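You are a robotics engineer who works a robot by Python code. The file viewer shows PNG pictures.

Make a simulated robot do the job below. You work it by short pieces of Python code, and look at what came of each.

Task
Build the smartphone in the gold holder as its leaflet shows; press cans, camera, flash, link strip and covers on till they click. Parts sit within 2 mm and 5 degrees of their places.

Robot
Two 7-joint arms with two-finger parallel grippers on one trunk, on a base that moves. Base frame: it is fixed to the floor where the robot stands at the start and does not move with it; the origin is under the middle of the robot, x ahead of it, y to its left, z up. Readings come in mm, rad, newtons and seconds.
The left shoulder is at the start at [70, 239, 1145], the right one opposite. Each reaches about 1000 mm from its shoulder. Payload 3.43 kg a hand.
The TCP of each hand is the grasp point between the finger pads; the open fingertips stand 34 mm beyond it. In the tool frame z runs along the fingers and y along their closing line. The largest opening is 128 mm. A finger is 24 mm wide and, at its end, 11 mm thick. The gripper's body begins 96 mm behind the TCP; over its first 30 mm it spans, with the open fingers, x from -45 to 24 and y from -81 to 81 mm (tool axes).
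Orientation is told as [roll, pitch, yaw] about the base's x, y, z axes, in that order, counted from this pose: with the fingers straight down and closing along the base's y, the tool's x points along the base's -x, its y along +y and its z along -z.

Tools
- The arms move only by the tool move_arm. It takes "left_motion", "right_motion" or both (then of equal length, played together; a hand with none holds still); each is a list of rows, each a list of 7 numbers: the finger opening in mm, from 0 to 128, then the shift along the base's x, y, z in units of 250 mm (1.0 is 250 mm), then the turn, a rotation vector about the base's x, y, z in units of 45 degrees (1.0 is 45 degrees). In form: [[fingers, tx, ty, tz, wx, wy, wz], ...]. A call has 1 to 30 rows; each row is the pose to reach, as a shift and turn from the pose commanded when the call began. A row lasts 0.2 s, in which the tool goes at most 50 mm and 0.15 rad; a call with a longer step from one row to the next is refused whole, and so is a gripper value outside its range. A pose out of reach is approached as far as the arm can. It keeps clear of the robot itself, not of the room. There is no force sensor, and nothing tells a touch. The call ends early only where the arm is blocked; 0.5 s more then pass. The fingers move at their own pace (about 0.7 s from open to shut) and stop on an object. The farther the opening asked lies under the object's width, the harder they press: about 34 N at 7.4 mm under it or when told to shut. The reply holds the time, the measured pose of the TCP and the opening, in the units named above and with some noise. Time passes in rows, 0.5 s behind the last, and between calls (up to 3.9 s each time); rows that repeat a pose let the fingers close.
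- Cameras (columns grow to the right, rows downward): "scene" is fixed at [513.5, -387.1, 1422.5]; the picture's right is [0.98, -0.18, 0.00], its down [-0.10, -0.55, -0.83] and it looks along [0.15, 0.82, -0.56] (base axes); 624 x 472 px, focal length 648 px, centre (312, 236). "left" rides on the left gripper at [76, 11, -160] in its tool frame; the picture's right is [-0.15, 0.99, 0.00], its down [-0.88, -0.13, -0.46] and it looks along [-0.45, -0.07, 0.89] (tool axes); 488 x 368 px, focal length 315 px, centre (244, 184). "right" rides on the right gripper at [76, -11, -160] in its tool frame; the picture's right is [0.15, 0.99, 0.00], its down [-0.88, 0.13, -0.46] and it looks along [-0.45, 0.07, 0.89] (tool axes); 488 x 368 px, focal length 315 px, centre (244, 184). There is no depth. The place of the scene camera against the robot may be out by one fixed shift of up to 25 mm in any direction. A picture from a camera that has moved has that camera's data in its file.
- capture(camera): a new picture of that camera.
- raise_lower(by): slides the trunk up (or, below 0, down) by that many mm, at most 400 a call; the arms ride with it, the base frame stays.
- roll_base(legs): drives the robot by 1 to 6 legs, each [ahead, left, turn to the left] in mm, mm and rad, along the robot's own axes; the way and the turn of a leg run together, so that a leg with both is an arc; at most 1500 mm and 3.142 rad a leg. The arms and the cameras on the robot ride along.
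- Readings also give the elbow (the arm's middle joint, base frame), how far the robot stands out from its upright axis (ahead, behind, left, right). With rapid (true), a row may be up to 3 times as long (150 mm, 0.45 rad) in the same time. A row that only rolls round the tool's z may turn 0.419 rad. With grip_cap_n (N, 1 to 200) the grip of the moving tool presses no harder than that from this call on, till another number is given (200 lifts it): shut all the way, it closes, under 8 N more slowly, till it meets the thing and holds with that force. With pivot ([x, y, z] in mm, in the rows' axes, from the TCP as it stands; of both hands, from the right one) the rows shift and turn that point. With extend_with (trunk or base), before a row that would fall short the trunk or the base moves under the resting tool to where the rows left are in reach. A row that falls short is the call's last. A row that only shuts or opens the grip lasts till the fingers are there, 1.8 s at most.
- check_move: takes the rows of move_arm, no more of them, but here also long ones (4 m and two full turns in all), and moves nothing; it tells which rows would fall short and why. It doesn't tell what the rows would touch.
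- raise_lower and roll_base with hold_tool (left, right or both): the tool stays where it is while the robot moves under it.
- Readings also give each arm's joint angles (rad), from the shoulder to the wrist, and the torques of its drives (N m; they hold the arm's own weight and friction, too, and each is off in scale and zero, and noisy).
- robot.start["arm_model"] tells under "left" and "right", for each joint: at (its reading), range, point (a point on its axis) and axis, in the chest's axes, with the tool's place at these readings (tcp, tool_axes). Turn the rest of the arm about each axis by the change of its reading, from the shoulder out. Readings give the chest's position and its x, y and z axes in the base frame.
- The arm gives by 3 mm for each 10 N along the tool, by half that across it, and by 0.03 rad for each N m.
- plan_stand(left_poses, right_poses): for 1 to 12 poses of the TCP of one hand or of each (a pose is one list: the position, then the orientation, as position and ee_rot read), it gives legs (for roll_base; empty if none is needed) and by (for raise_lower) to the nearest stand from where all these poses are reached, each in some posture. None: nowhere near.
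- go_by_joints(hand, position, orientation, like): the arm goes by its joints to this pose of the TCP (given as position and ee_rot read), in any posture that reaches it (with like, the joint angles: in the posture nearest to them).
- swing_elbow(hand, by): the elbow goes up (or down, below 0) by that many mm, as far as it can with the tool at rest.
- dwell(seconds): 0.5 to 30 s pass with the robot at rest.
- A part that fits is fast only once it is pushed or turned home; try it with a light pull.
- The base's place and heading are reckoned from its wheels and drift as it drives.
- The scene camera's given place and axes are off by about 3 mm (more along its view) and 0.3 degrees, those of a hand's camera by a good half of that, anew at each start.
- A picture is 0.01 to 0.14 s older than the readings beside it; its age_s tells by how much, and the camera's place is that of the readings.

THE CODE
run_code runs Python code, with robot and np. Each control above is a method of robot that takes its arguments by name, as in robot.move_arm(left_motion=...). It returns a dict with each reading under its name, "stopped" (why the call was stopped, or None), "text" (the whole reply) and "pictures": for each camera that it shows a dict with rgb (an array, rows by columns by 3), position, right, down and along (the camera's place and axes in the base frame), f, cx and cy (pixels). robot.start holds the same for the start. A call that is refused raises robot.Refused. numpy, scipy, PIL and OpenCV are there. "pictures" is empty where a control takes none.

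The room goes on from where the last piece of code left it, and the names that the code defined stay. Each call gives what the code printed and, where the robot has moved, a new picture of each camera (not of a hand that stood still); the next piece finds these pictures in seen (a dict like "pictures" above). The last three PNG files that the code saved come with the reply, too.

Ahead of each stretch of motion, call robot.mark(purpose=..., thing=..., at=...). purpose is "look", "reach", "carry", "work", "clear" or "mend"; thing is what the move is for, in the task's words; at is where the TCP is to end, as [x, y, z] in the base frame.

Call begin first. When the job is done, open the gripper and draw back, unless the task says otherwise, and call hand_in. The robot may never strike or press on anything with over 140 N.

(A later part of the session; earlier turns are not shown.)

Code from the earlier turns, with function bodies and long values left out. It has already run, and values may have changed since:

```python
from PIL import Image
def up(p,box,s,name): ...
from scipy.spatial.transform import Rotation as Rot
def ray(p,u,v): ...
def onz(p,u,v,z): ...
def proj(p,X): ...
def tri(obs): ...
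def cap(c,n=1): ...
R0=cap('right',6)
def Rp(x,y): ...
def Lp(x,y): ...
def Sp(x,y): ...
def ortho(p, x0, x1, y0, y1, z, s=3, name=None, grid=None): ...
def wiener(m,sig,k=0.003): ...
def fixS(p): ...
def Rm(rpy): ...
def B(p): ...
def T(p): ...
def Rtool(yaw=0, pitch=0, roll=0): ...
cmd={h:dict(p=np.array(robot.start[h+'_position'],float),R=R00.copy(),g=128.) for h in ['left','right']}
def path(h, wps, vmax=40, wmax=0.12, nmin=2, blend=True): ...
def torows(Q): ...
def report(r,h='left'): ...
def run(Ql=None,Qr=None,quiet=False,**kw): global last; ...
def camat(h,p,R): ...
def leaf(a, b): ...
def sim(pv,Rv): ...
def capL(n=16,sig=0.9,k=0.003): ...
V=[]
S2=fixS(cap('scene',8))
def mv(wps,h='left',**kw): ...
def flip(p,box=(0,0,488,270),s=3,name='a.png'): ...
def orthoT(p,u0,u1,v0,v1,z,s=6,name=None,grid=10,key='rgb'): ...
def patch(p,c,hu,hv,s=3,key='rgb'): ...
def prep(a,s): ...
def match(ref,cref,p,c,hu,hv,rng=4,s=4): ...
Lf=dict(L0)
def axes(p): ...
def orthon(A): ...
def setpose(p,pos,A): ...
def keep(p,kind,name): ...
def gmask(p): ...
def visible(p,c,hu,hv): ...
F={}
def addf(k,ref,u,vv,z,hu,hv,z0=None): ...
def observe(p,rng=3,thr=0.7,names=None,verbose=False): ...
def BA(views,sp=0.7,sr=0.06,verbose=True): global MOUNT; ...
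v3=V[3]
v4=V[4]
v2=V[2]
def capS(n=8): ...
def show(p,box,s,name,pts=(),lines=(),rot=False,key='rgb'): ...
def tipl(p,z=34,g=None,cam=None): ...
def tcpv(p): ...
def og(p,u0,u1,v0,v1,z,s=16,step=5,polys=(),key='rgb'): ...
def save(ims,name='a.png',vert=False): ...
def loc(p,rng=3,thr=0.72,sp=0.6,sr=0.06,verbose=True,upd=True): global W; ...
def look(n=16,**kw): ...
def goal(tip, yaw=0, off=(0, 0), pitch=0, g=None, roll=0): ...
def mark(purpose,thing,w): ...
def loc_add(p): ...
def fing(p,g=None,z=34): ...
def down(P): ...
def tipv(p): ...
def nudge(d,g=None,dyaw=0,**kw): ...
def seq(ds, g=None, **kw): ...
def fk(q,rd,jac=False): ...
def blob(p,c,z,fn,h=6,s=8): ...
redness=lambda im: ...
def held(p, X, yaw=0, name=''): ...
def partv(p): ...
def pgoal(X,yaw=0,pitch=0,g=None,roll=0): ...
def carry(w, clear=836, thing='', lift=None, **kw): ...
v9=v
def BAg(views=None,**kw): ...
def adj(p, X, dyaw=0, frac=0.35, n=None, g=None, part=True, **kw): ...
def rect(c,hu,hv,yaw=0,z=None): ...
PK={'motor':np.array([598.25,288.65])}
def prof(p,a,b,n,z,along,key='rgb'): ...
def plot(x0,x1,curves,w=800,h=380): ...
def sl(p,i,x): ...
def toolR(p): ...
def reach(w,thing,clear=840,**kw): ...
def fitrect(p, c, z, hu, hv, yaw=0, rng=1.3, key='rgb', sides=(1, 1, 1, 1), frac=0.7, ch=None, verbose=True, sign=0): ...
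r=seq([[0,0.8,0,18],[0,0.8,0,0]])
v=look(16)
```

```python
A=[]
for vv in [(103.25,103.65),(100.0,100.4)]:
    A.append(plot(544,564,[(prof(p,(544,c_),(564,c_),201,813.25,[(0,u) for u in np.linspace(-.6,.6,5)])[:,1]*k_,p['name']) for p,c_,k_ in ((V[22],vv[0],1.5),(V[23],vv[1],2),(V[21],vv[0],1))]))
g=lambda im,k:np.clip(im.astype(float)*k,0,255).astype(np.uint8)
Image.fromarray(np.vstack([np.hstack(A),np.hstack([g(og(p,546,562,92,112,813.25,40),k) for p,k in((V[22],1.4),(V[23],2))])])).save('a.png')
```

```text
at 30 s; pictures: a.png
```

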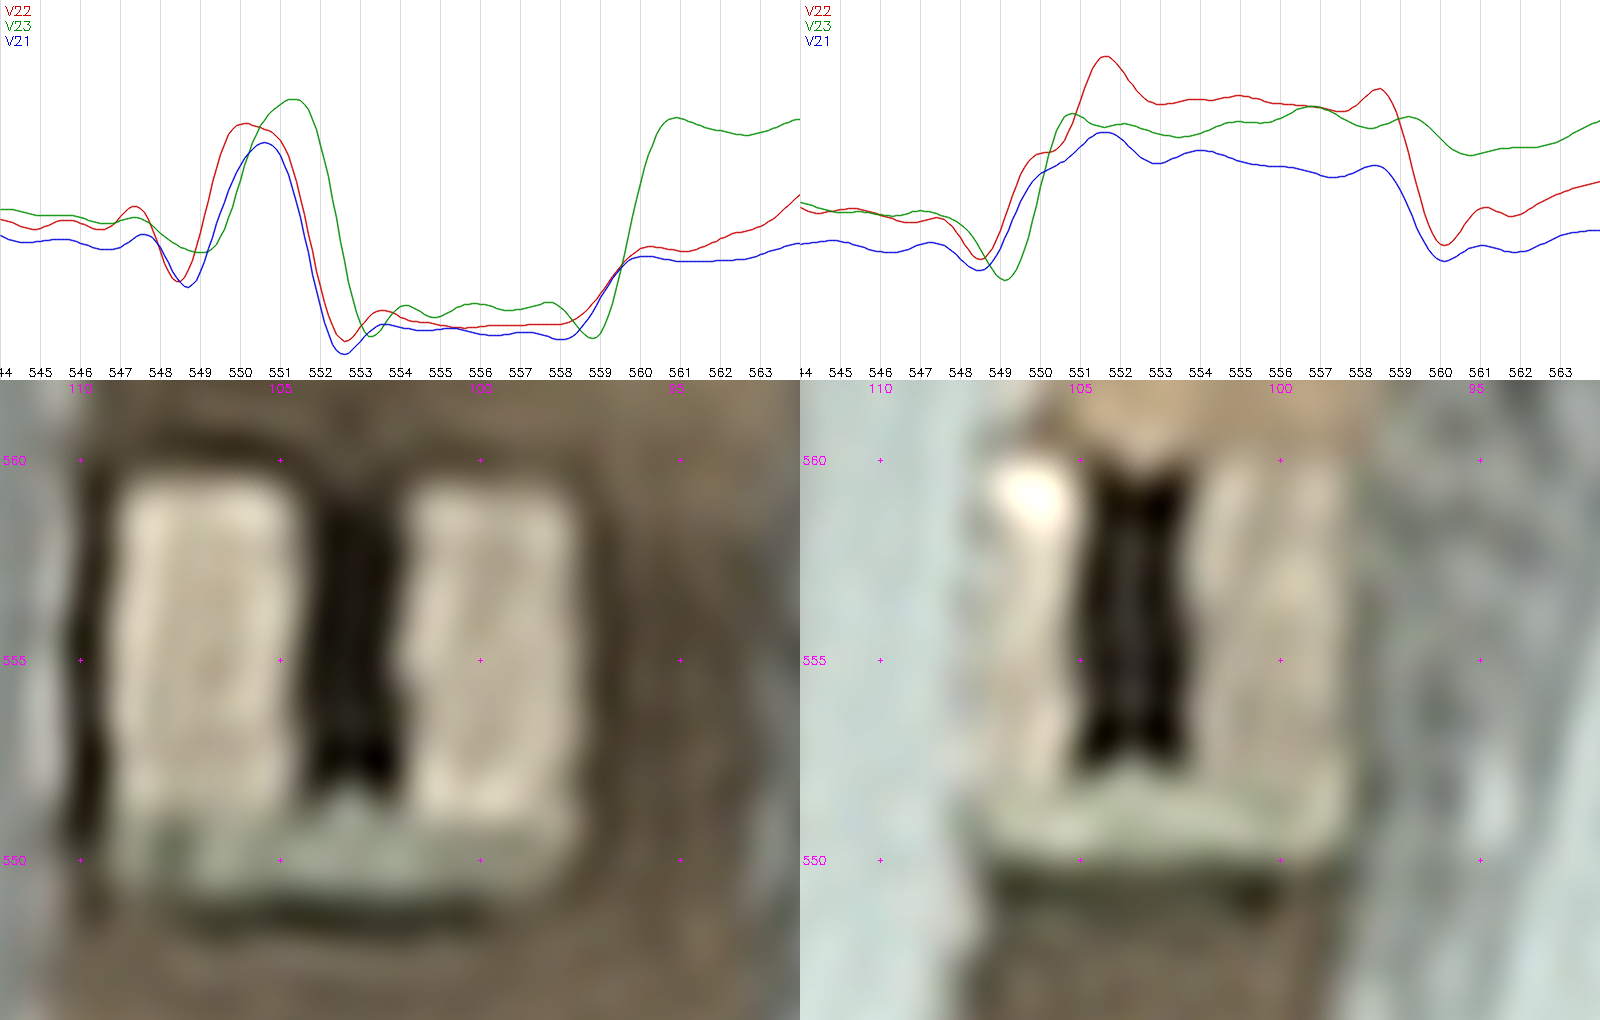

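```python
v=V[23]
held(v,[555.8,103.68,813.75],name='white');F['white']['alive']=False
PK.update(white=np.array([727.8,244.0]),ear=np.array([727.8,263.95]),purple=np.array([727.8,283.9]))
W0=np.array([-2.1,-1.2,0.2]);W=W0.copy()
w=pgoal([*PK['white'],827.0],0)
mark('carry','white sensor part',w)
r=run(carry(w,842),quiet=True)
v=look()
X,e=partv(v);print(X,e)
save([og(v,700,760,205,300,813.7,14,polys=down(fing(v))+[(rect(PK['white'],5,6.5),(0,255,0)),(rect(X,4,5.5,z=X[2]),(255,255,0))])])
```

```text
in hand at [-7.44  0.06 32.2 ]
V24 tip [720.37 244.82 824.22] W [-2.03 -0.39 -0.78] dcam [-0.88  1.27  0.79] [0.03 0.01 0.03] tcpread-vis [1.12 0.36 1.88] rot [ 0.11  0.11 -0.26] gap 10.5
    canS:0.29 mbcam:0.21 pk_bat2:0.59 pk_bat4:0.10 sdpk:0.12 simpk:0.04 flhole:0.12 stripEnd:0.20 pk_mb1:0.27 simpk1:0.80 sdpk1:0.09 camhole:0.42 holdFL:0.38
[727.81 244.84 826.  ] [ 0.05  0.16 -0.01]
at 33 s; pictures: scene, left, a.png
```

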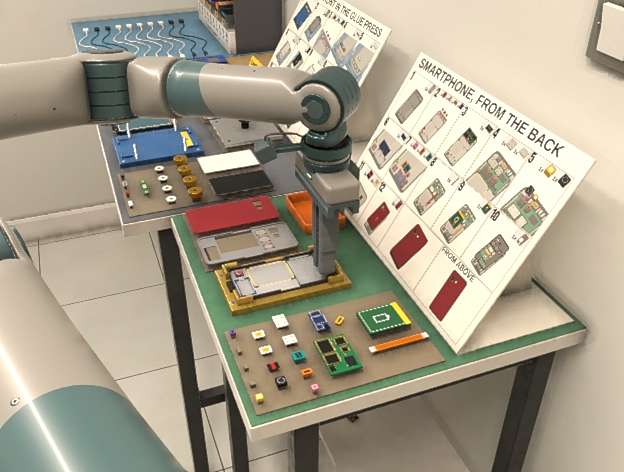

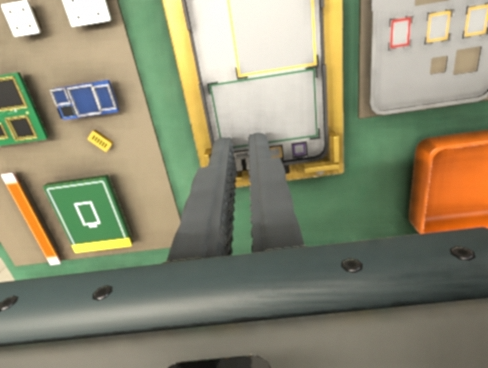

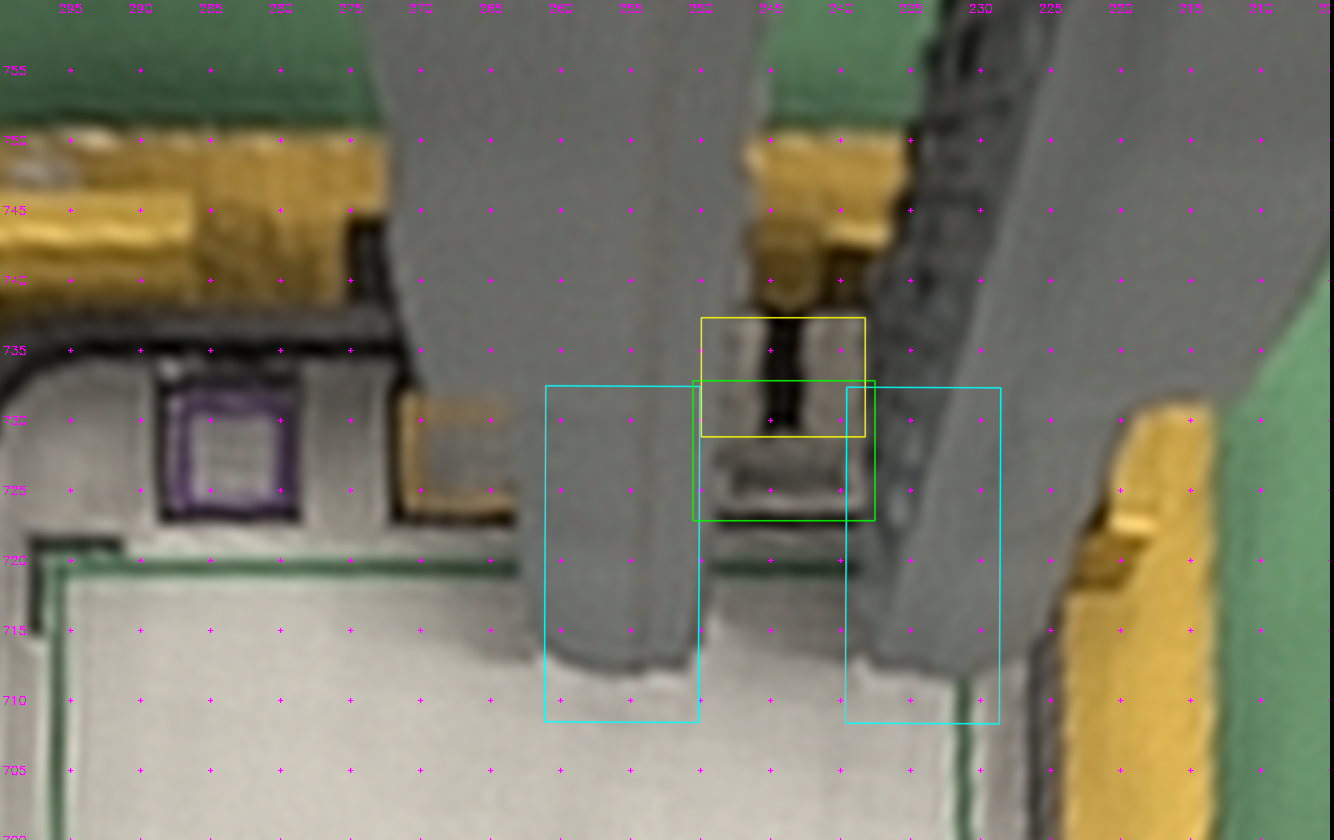

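```python
v24=v
save([og(v24,600,820,20,440,811,3.7,step=20)],'a.png')
S=capS(8)
c=PK['motor'];circ=lambda c,r,z:np.array([B([c[0]+r*np.cos(t),c[1]+r*np.sin(t),z]) for t in np.linspace(0,6.283,30)])
save([show(S,(226,262,256,288),26,None,lines=[circ(c,3.6,818.85),(circ(c,5,813.7),(0,255,0))]),show(S2,(238,368,268,394),26,None,lines=[circ((555.15,72.85),3.6,813.5),(circ((555.15,72.85),5,808.3),(0,255,0))])],'b.png')
o=[(S,*proj(S,B(blob(S,c,818.85,redness,5)))),(V[19],*proj(V[19],B(blob(V[19],c,818.85,redness,4.5))))];X,e=tri(o);print(T(X),e)
o=[(S2,*proj(S2,B(blob(S2,(555.1,72.8),813.5,redness,5)))),(V[5],*proj(V[5],B(blob(V[5],(555.1,72.8),813.5,redness,4.5))))];X,e=tri(o);print(T(X),e)
```

```text
[598.37 288.76 817.25] [0.27, 0.27]
[555.21  72.84 813.24] [0.11, 0.11]
at 33 s; pictures: a.png, b.png
```

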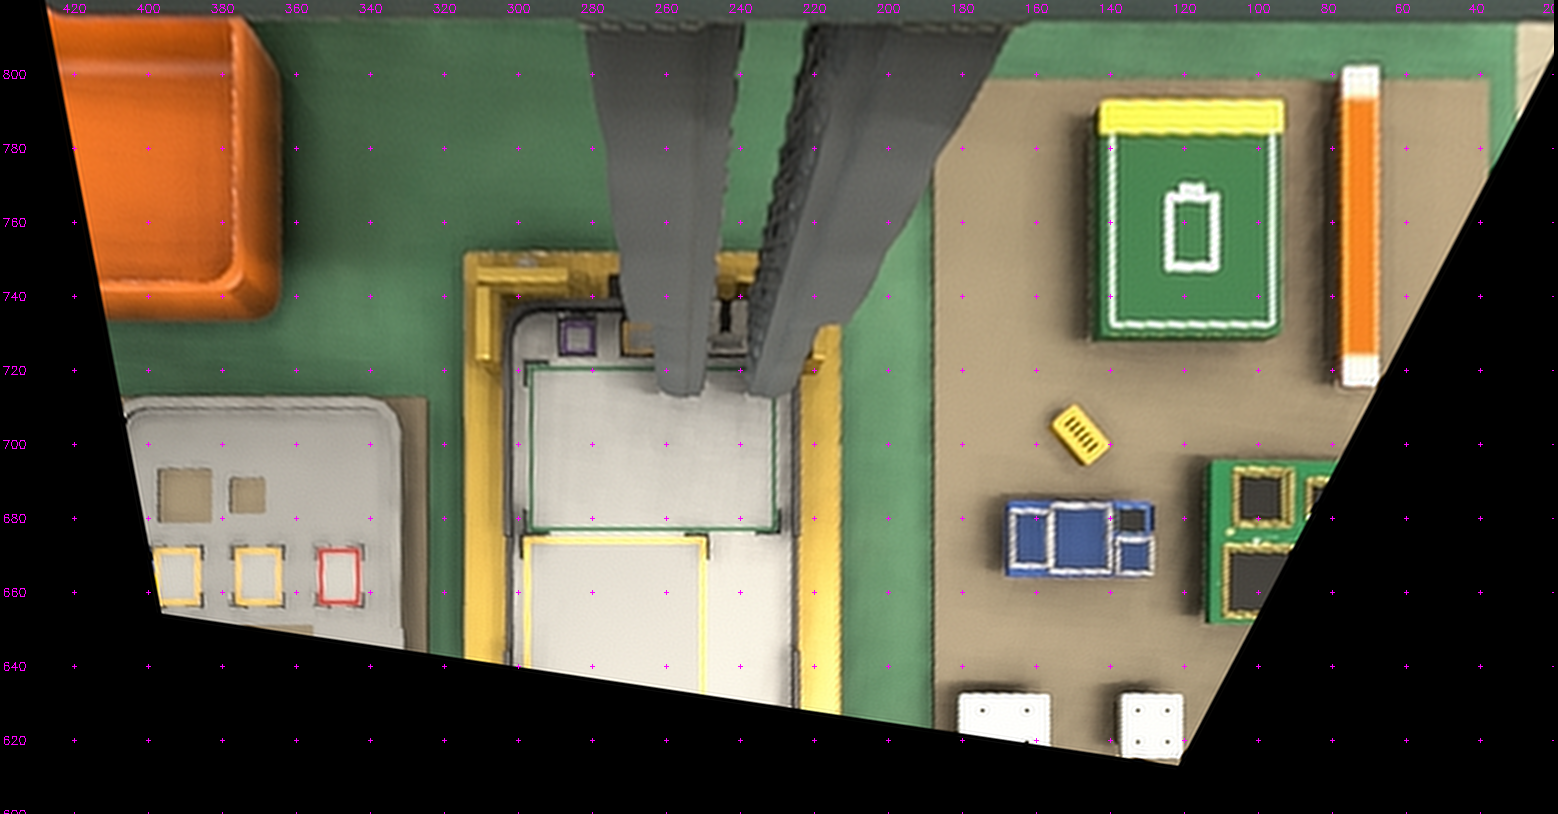

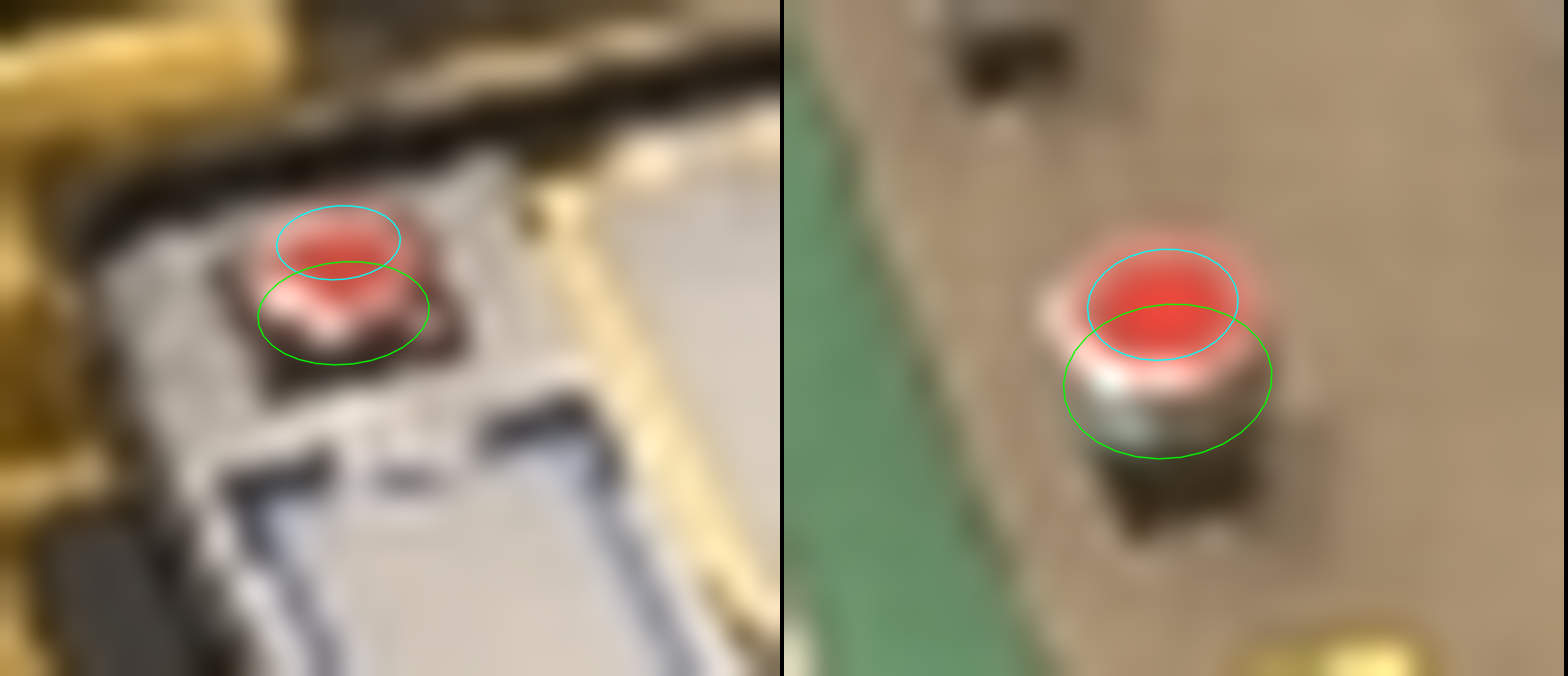

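```python
def linepos(p,ax,x,rng_,z,fn,h=2.0):
    a,b=((x-h,0),(x+h,0)) if ax==0 else ((0,x-h),(0,x+h))
    pr=prof(p,a,b,81,z,[((0,u) if ax==0 else (u,0)) for u in np.arange(*rng_,.5)],'raw' if 'raw' in p else 'rgb')
    y=fn(pr);y=y-np.linspace(y[:5].mean(),y[-5:].mean(),81);y=np.clip(y-0.4*y.max(),0,None)
    return x-h+2*h*(y@np.arange(81))/y.sum()/80
dark=lambda pr:-pr[:,0]
yel=lambda pr:pr[:,0]-pr[:,2]
def lfit(ax,x,rng_,fn,views,h=2.5):
    xs=[];ss=[]
    for p in views:
        c=[x,np.mean(rng_),813.7] if ax==0 else [np.mean(rng_),x,813.7]
        if not visible(p,c,*((2,(rng_[1]-rng_[0])/2) if ax==0 else ((rng_[1]-rng_[0])/2,2))): continue
        xs.append(linepos(p,ax,x,rng_,813.7,fn,h));ss.append((x-T(p['position'])[ax])/(p['position'][2]-813.7))
    k=np.polyfit(ss,xs,1);print(ax,x,np.round(ss,2),np.round(xs,2),'-> pos %.2f z %.2f'%(k[1],813.7+k[0]))
for k,(u,vv,z,hu,hv) in {'bat_icon':(758,118,813,12,8),'bat_c':(733,138,813,4,4),'sub_mid':(674.5,148,811,9,12),'pk_purple2':(729,283.9,813.7,5,5),'mbc_R':(678,230,813.7,4,4),'mbc_L':(678,296,813.7,5,4),'matFR':(798.5,38,801.4,4,4)}.items(): addf(k,v24,u,vv,z,hu,hv,811)
new=['bat_icon','bat_c','sub_mid','pk_purple2','mbc_R','mbc_L','matFR']
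KEY=[Lf,R0,S2,v2,v3,v4,V[5],V[8],v9,V[14],V[21],V[23],v24]
for it in range(2):
    for p in KEY: observe(p,3,0.75,names=new)
    BAg(KEY,verbose=it==1)
for k in new: print(k,F[k]['X'],[p['name'] for p in KEY if k in p['obs']])
LV=[Lf,v2,v3,v9,V[14],v24]
lfit(0,719.3,(272,290),dark,LV);lfit(1,296,(686,712),dark,LV);lfit(0,676.8,(272,290),dark,LV,1.5);lfit(1,297,(648,668),yel,LV);lfit(1,249.5,(648,668),yel,LV);lfit(0,673.5,(272,290),yel,LV)
print(partv(v24))
```

```text
mount [ 0.03 -0.03 -0.05]
L0 33 rms 0.14 [-0.55 -0.17  0.21] [ 0.01  0.03 -0.06]
R0 15 rms 0.18 [-1.36 -0.08 -1.72] [ 0.07  0.05 -0.05]
S 40 rms 0.13 [-1.51  9.56 -9.76] [-0.05 -0.34 -0.01]
V2 7 rms 0.05 [ 0.55 -0.18  0.42] [-0.01 -0.03  0.01]
V3 34 rms 0.07 [ 0.8  -0.33 -0.81] [ 0.01  0.   -0.07]
V4 9 rms 0.06 [ 0.6  -0.26 -0.08] [-0.01  0.    0.02]
V5 11 rms 0.04 [-0.2  -0.5   0.33] [-0.    0.   -0.04]
V8 11 rms 0.06 [ 0.58 -0.88  0.98] [-0.02 -0.02  0.01]
V9 17 rms 0.06 [ 0.53 -0.55 -1.1 ] [0.01 0.   0.01]
V14 15 rms 0.05 [-0.52 -0.12  0.21] [-0.03  0.02  0.04]
V21 7 rms 0.04 [-0.45  0.78 -0.45] [0.01 0.01 0.06]
V23 5 rms 0.03 [-0.57  1.14  0.34] [0.03 0.01 0.02]
V24 20 rms 0.09 [-0.61  1.05  0.6 ] [-0.02 -0.    0.01]
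bat_icon [756.16 120.28 814.79] ['S', 'V24']
bat_c [731.58 139.91 814.64] ['S', 'V24']
sub_mid [674.15 149.14 813.27] ['V5', 'V8', 'V24']
pk_purple2 [728.14 283.77 813.81] ['L0', 'S', 'V2', 'V24']
mbc_R [677.67 230.39 813.25] ['L0', 'S', 'V24']
mbc_L [677.68 295.72 813.26] ['L0', 'S', 'V3', 'V9', 'V14', 'V24']
matFR [805.51  27.75 801.81] ['S', 'V24']
0 719.3 [0.57 0.26] [719.03 719.72] -> pos 720.29 z 811.48
1 296 [-0.31  0.38 -0.26 -0.26  0.19] [295.99 295.91 296.45 296.41 296.02] -> pos 296.13 z 813.17
0 676.8 [0.47 0.46 0.15] [676.76 676.52 676.67] -> pos 676.69 z 813.59
1 297 [-0.31  0.39  0.19] [297.22 296.94 297.12] -> pos 297.13 z 813.32
1 249.5 [-0.42  0.18 -0.04] [249.99 249.94 250.18] -> pos 250.04 z 813.68
0 673.5 [0.46 0.45 0.14] [673.46 673.36 673.59] -> pos 673.67 z 813.11
(array([727.78, 244.91, 826.4 ]), array([ 0.03,  0.09, -0.04]))
at 33 s; pictures: none, as the robot has not moved
```

```python
for p in (V[22],): loc(p,verbose=False,upd=False)
o,c=fitrect(V[22],(555.3,103.2),813.25,4.2,5.8,ch=(-1,-1,-1))
print(tipv(V[23]),F['canL']['X'],F['purple']['X'],F['pk_purple']['X'],F['pk_ear']['X'])
o,c=fitrect(v24,(728,283.8),813.3,5,5,ch=(1,1,1));o,c=fitrect(v2,(728,283.8),813.3,5,5,ch=(1,1,1));o,c=fitrect(v2,(728,264),813.3,5,8.5,ch=(1,1,1));o,c=fitrect(v2,(728,244),813.3,5,6.5,ch=(1,1,1))
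for p in (v24,v2): print([(x-T(p['position'])[i])/(p['position'][2]-813.3) for i,x in((0,728),(1,284),(1,244))])
```

```text
V22 edges [3.94 4.56 5.82 5.84] centre [554.99 103.19] size 8.501291525836155 11.661418783242508
[547.82 103.43 812.18] [623.76 168.75 810.96] [555.21 167.71 813.33] [728.93 283.45 813.95] [728.97 263.18 814.06]
   V24 edges [5.63 5.09 5.4  5.2 ] centre [728.27 283.9 ] size 10.717343017565273 10.601588465183282
   V2 edges [5.53 5.13 5.13 5.52] centre [728.2 283.6] size 10.666965307014511 10.646121998399286
   V2 edges [5.56 5.23 8.55 9.46] centre [728.16 263.54] size 10.790453116365214 18.00916412249213
   V2 edges [5.66 5.28 6.58 7.55] centre [728.19 243.51] size 10.945185317085205 14.130358939075688
[np.float64(0.40099796080429145), np.float64(0.12968778466180142), np.float64(-0.06507319768872816)]
[np.float64(0.2926719434517569), np.float64(-0.21927362110237555), np.float64(-0.390504385343967)]
at 33 s; pictures: none, as the robot has not moved
```

```python
PK.update(white=np.array([728.0,243.75]),ear=np.array([728.0,263.75]),purple=np.array([728.0,283.75]))
ZRIM=tipv(V[14])[2];print(ZRIM)
v=v24;X,e=partv(v);dz=X[2]-tipv(v)[2]
def ocheck(v,pk,hu,hv,zf=813.3,s=24,m=16,name='a.png',gain=1.0):
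    X,e=partv(v);print('part',X,'ang',e,'err',X[:2]-pk,'torq',v['rd']['left_joint torques'])
    im=og(v,pk[0]-hu-m,pk[0]+hu+m,pk[1]-hv-m-5,pk[1]+hv+m+5,zf,s,polys=down(fing(v))+[(rect(pk,hu,hv),(0,255,0)),(rect(X,hu,hv,e[2],z=X[2]),(255,255,0))])
    save([np.clip(im*gain,0,255).astype(np.uint8)],name)
r=adj(v,[PK['white'][0],PK['white'][1]+0.25,ZRIM+0.7+dz],n=4)
v=look()
ocheck(v,PK['white'],4,5.5,gain=1.3)
```

```text
818.7841878987755
V25 tip [720.06 243.72 819.17] W [-2.56 -0.51 -0.77] dcam [-1.44 -0.15 -0.3 ] [0.02 0.07 0.04] tcpread-vis [1.52 0.77 2.23] rot [ 0.01  0.1  -0.27] gap 10.5
    pk_bat2:0.18 pk_bat4:0.04 sdpk:0.09 simpk:0.10 flhole:0.15 pk_mb1:0.30 simpk1:0.11 sdpk1:0.09 holdFL:0.46 bat_icon:0.06 bat_c:0.05 sub_mid:0.05 mbc_R:0.08 mbc_L:0.11 matFR:0.11
part [727.68 243.82 821.03] ang [-0.02  0.09 -0.03] err [-0.32  0.07] torq [24.69, 2.7, 10.66, 2.49, -0.18, -0.06, -0.04]
at 34 s; pictures: scene, left, a.png
```

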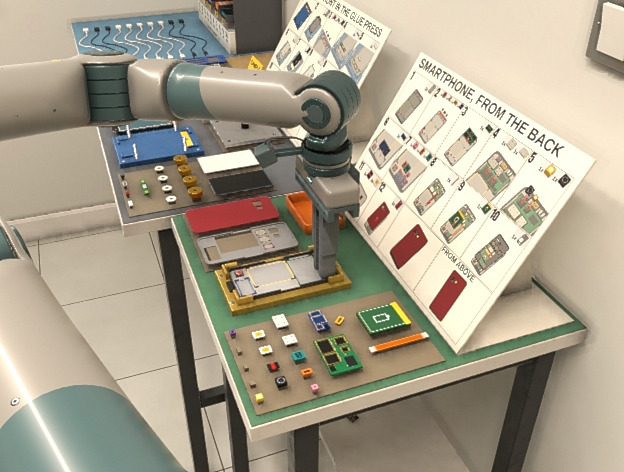

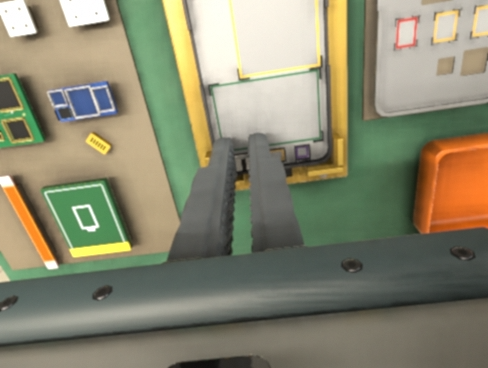

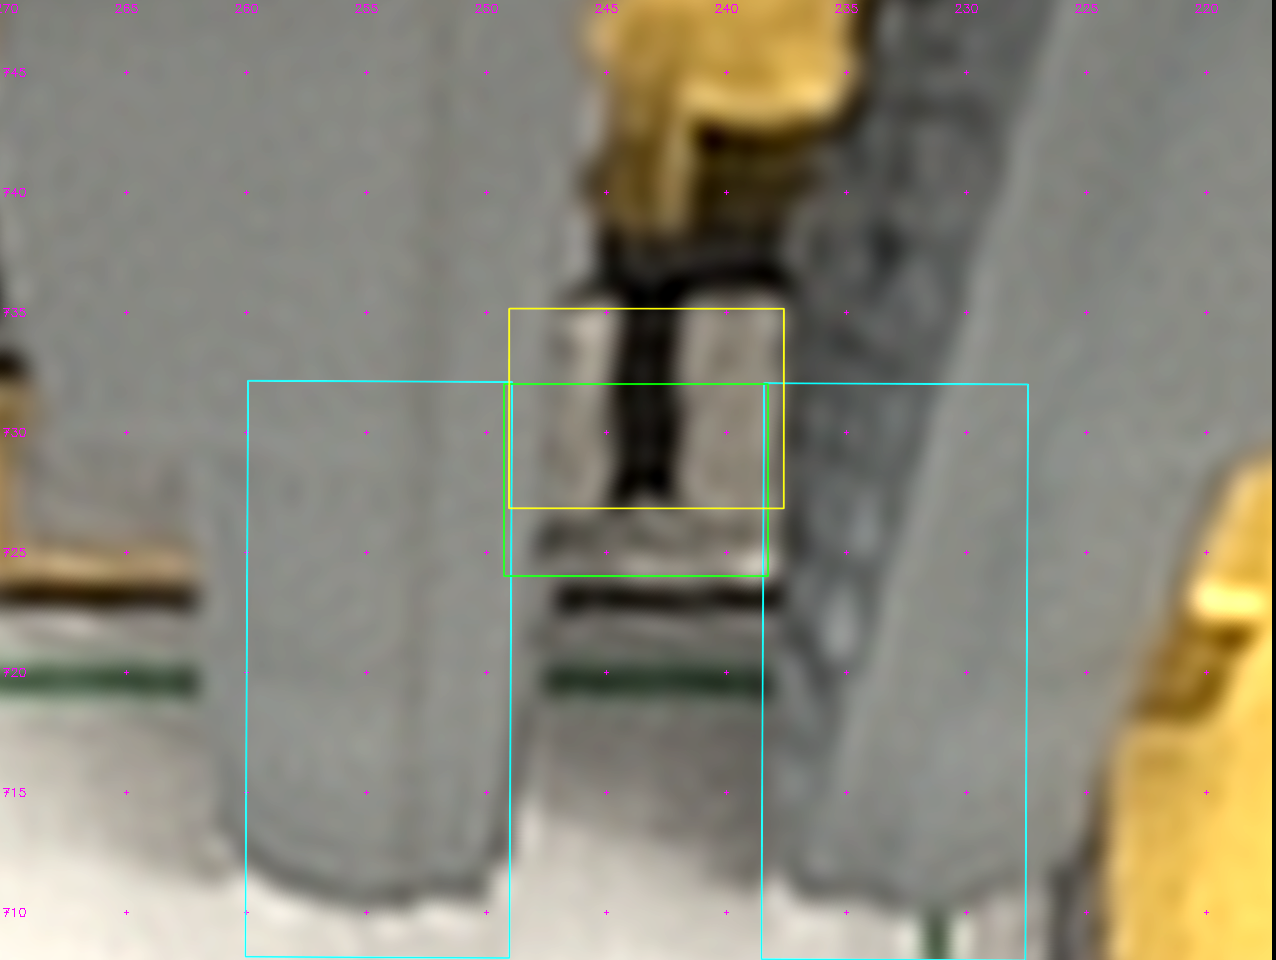

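```python
r=seq([[0,0,0,14.2]])
v=look()
print(r['t'],r['left_joint torques'])
im=og(v,712,744,225,262,817.3,30,polys=[(rect(PK['white'],4,5.5),(255,255,0)),(rect(PK['white'],5.1,6.7,z=813.8),(0,255,0))])
save([np.clip(im*1.3,0,255).astype(np.uint8)])
```

```text
V26 tip [720.52 244.04 819.32] W [-2.09 -0.2  -0.63] dcam [-0.25  0.6  -0.33] [-0.06 -0.01 -0.  ] tcpread-vis [1.63 0.86 2.18] rot [ 0.03  0.11 -0.27] gap 14.2
    pk_bat2:0.18 pk_bat4:0.07 sdpk:0.09 simpk:0.10 flhole:0.09 pk_mb1:0.16 simpk1:0.07 sdpk1:0.12 holdFL:0.26 bat_icon:0.03 bat_c:0.06 sub_mid:0.05 mbc_R:0.06 mbc_L:0.21 matFR:0.13
34.7 [25.6, 3.52, 10.83, 2.68, -0.12, -0.16, -0.04]
at 35 s; pictures: scene, left, a.png
```

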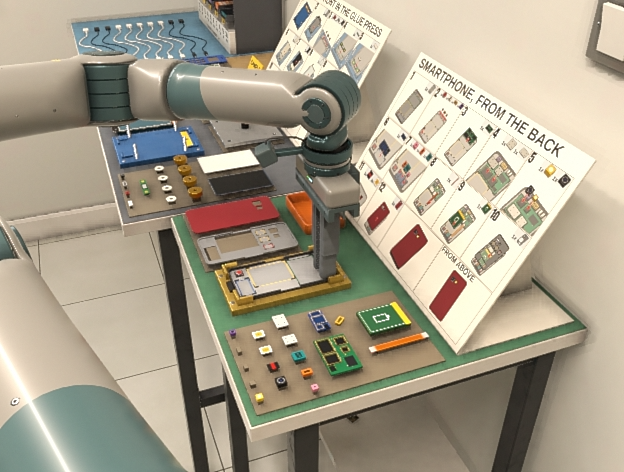

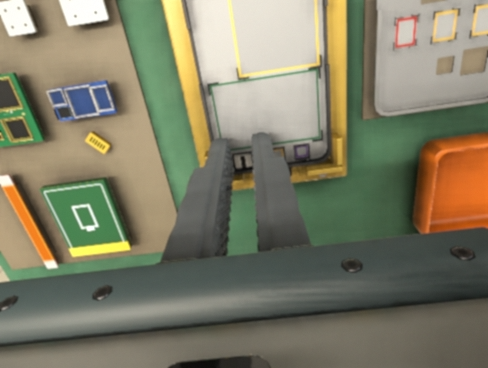

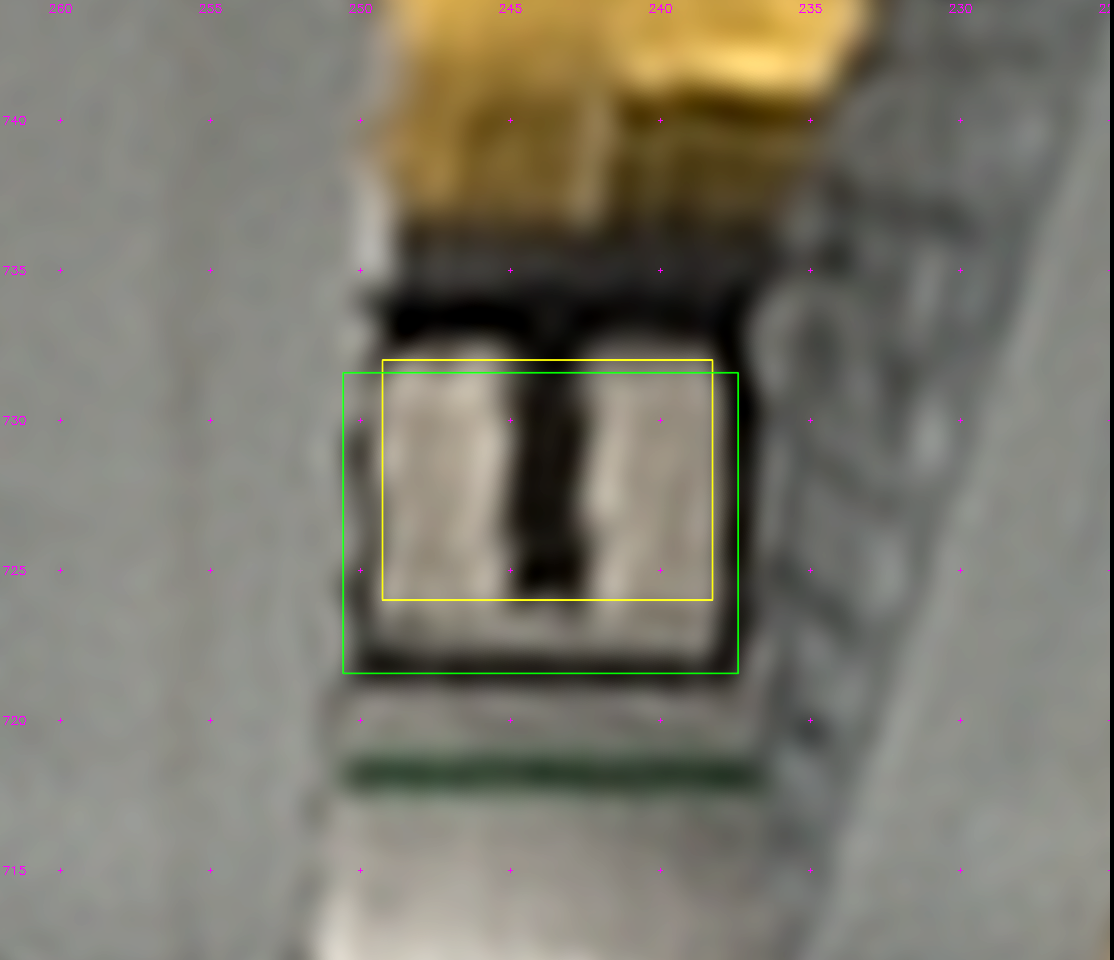

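```python
W0=np.array([-2.2,-0.8,-0.2]);W=W0.copy()
for p in (V[4],V[5],V[21],V[22]): fitrect(p,(555.2,167.7),813.3,4,4,ch=(-0.3,1,-1))
w=goal([555.2,167.6,818.0],0,(-7,0),g=15)
r=reach(w,'purple front camera')
v=look()
save([og(v,535,575,145,195,813.3,18,polys=down(fing(v)))],'a.png');print(r['left_joint torques'])
```

```text
V4 edges [4.31 4.75 4.51 4.3 ] centre [554.98 167.81] size 9.06300121037783 8.810012137929098
   V5 edges [4.1  4.49 4.21 4.24] centre [555.   167.68] size 8.58277918246463 8.450496920400735
   V21 edges [4.25 4.65 4.38 4.36] centre [555.   167.71] size 8.902654569736331 8.74201745187215
   V22 edges [4.22 4.76 4.45 4.43] centre [554.93 167.71] size 8.981020647597628 8.87437986210341
V27 tip [547.66 167.68 817.62] W [-2.68 -0.73 -0.58] dcam [-0.91  1.18 -0.04] [0.05 0.04 0.03] tcpread-vis [2.35 0.61 0.58] rot [ 0.02  0.11 -0.28] gap 14.2
    purple:0.15 cam:0.10 pink:0.07 pk_sub1:0.24 pk_sub3:0.33 pk_bat:0.22 pk_bat3:0.87 matNR:0.02 clampN_L:0.72 holdNL:0.07
[20.17, 3.76, 10.01, 2.03, -0.19, -0.03, -0.08]
at 37 s; pictures: scene, left, a.png
```

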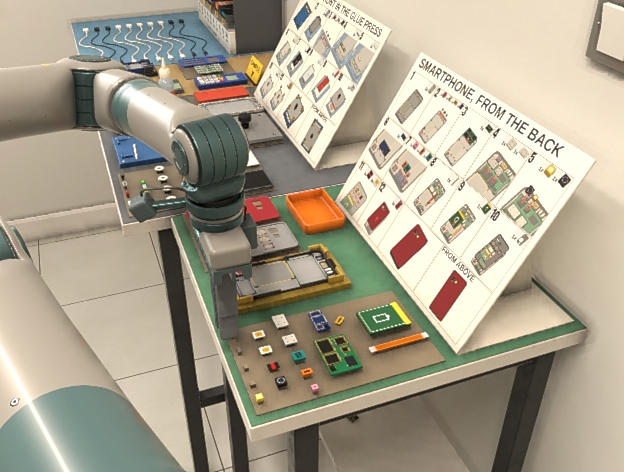

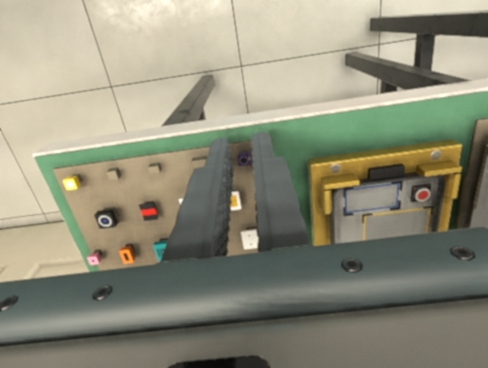

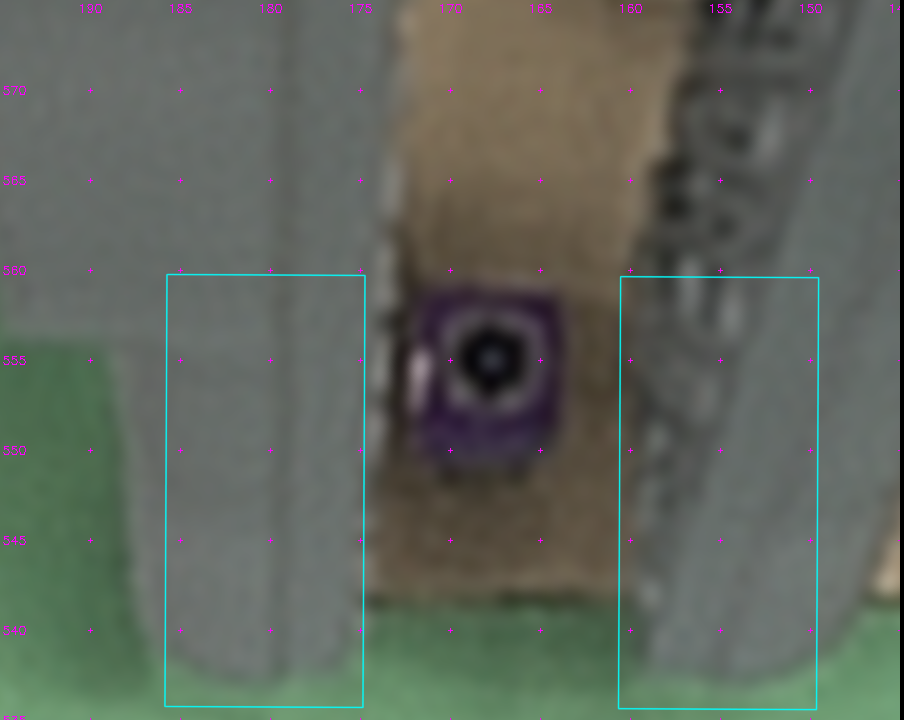

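```python
def grab(p,X,dyaw=0,n=3,g=0,**kw):
    d=np.array(X,float)-tipv(p);g0=cmd['left']['g'];Q=[]
    for i in range(1,n+1):
        t=i/n;a=min(1,t/0.6);z=3*t*t-2*t**3
        Q.append(np.r_[g0,B([d[0]*a,d[1]*a,d[2]*z]),0,0,np.radians(dyaw)*a])
    Q.append(Q[-1].copy());Q[-1][0]=g
    return run(np.array(Q),None,quiet=True,**kw)
vpre=v
r=grab(v,[548.0,167.7,812.3])
v=look()
save([np.clip(og(p,543,565,155,180,813.3,28,polys=down(fing(p)))*1.5,0,255).astype(np.uint8) for p in (vpre,v)],'a.png');print(r['t'],r['left_joint torques'])
darkb=lambda im:np.clip(np.percentile(im.sum(-1),75)-im.sum(-1),0,None)
print([blob(p,(555.1,167.7),813.4,darkb,2.4) for p in (V[4],V[21],vpre,v)])
```

```text
V28 tip [547.66 167.41 811.85] W [-2.95 -0.94 -1.03] dcam [-1.09  0.76 -0.2 ] [ 0.05  0.06 -0.04] tcpread-vis [ 2.03 -0.59  0.45] rot [-0.13  0.21 -0.26] gap 7.1
    sd:1.03 cam:0.10 pink:0.02 pk_sub1:0.26 pk_sub2:0.25 pk_sub3:0.20 pk_bat:0.21 pk_bat3:0.82 matNR:0.09 clampN_L:0.65 holdNL:0.26
39.2 [20.15, 3.81, 10.32, 2.47, -0.03, -0.09, -0.08]
[array([554.92, 167.61, 813.4 ]), array([554.98, 167.64, 813.4 ]), array([555. , 167.7, 813.4]), array([554.94, 166.86, 813.4 ])]
at 39 s; pictures: scene, left, a.png
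```

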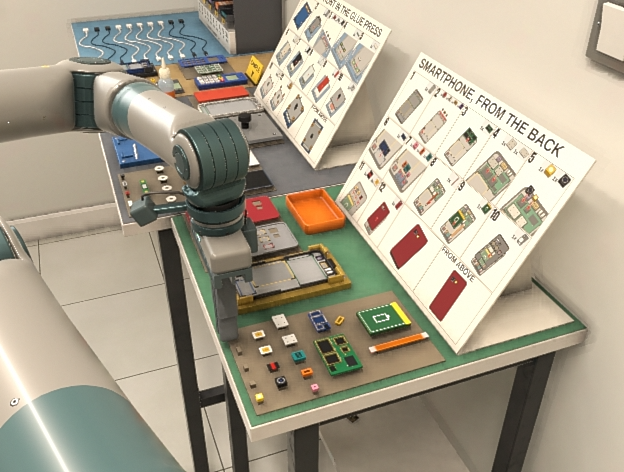

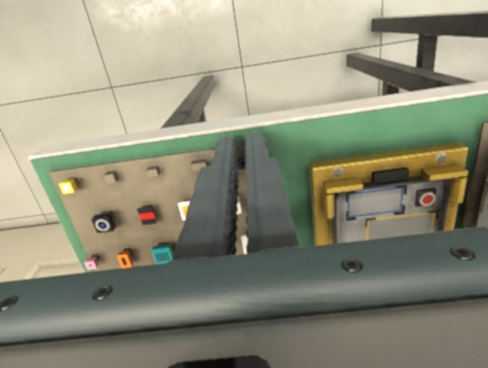

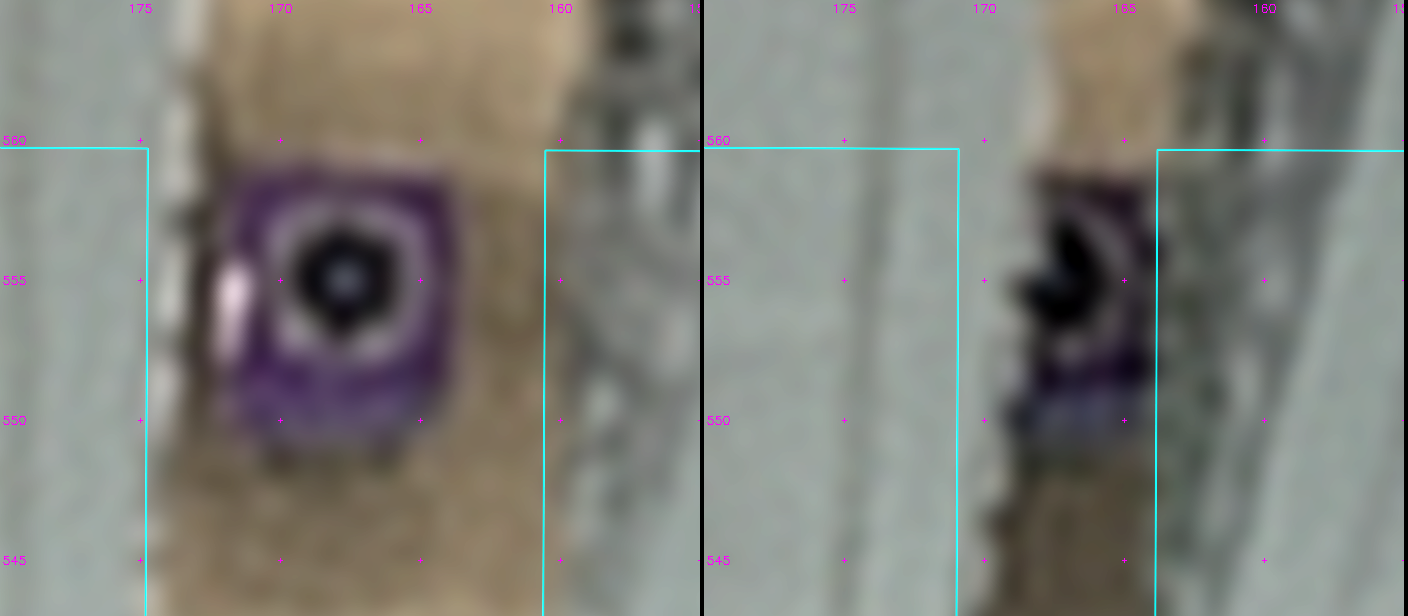

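```python
held(v,[554.95,167.45,813.3],name='purple');F['purple']['alive']=False
for k in ['pk_bat3','clampN_L','pk_white']:F[k]['alive']=False
W=np.array([-2.4,-0.5,-0.7])
w=pgoal([*PK['purple'],826.5],0)
mark('carry','purple front camera',w)
r=run(carry(w,842),quiet=True)
v=look()
ocheck(v,PK['purple'],4,4,gain=1.3)
```

```text
in hand at [-7.28  0.07 32.53]
V29 tip [720.7  284.47 825.21] W [-2.49  0.26 -0.52] dcam [-1.28  0.73 -0.04] [-0.02  0.04  0.02] tcpread-vis [ 0.27 -0.05  0.79] rot [ 0.05 -0.12 -0.26] gap 7.1
    pk_bat2:0.18 pk_bat4:0.04 sdpk:0.13 simpk:0.02 flhole:0.16 pk_mb2:0.11 simpk2:0.26 simpk1:0.13 sdpk1:0.14 camhole:0.16 bat_icon:0.05 bat_c:0.02 sub_mid:0.01 mbc_R:0.06 mbc_L:0.08
part [727.98 284.51 826.7 ] ang [ 0.18 -0.33  0.  ] err [-0.02  0.76] torq [23.83, 2.87, 10.73, 2.65, -0.19, -0.06, -0.02]
at 42 s; pictures: scene, left, a.png
```

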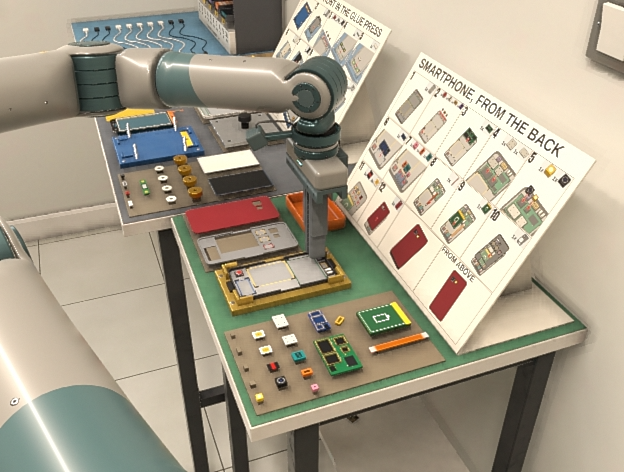

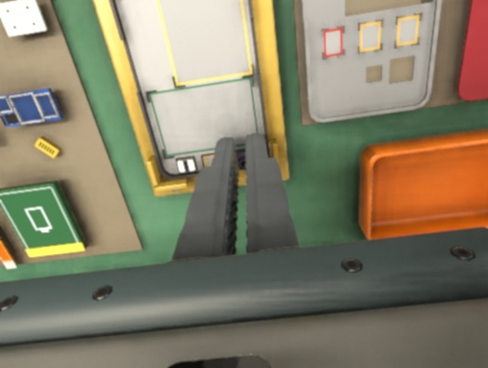

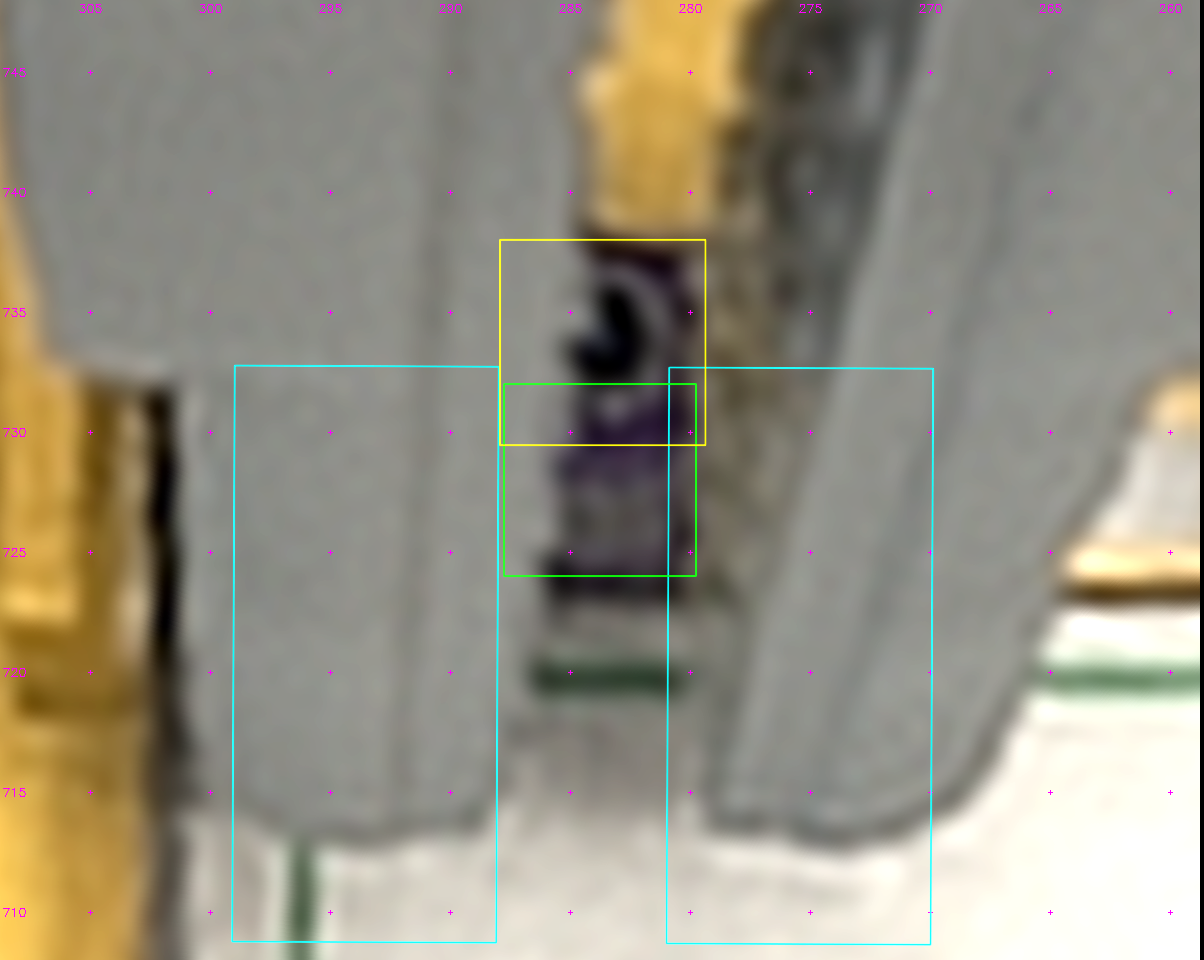

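```python
X,e=partv(v);dz=X[2]-tipv(v)[2]
r=adj(v,[PK['purple'][0],PK['purple'][1]+0.2,ZRIM+0.2+dz],n=4)
v=look()
ocheck(v,PK['purple'],4,4,gain=1.3)
```

```text
V30 tip [720.88 283.62 818.95] W [-2.38 -0.03 -0.55] dcam [-0.35  2.2   0.09] [0.09 0.02 0.01] tcpread-vis [ 2.09 -0.18  0.45] rot [ 0.04 -0.21 -0.28] gap 7.1
    pk_bat2:0.19 pk_bat4:0.06 sdpk:0.07 simpk:0.05 flhole:0.14 pk_mb2:0.10 simpk2:0.16 simpk1:0.13 sdpk1:0.09 camhole:0.14 bat_icon:0.08 bat_c:0.02 mbc_R:0.06 mbc_L:0.17
part [728.16 283.65 820.45] ang [ 0.17 -0.42 -0.02] err [ 0.16 -0.1 ] torq [24.03, 2.97, 10.85, 2.16, -0.14, -0.05, -0.11]
at 43 s; pictures: scene, left, a.png
```

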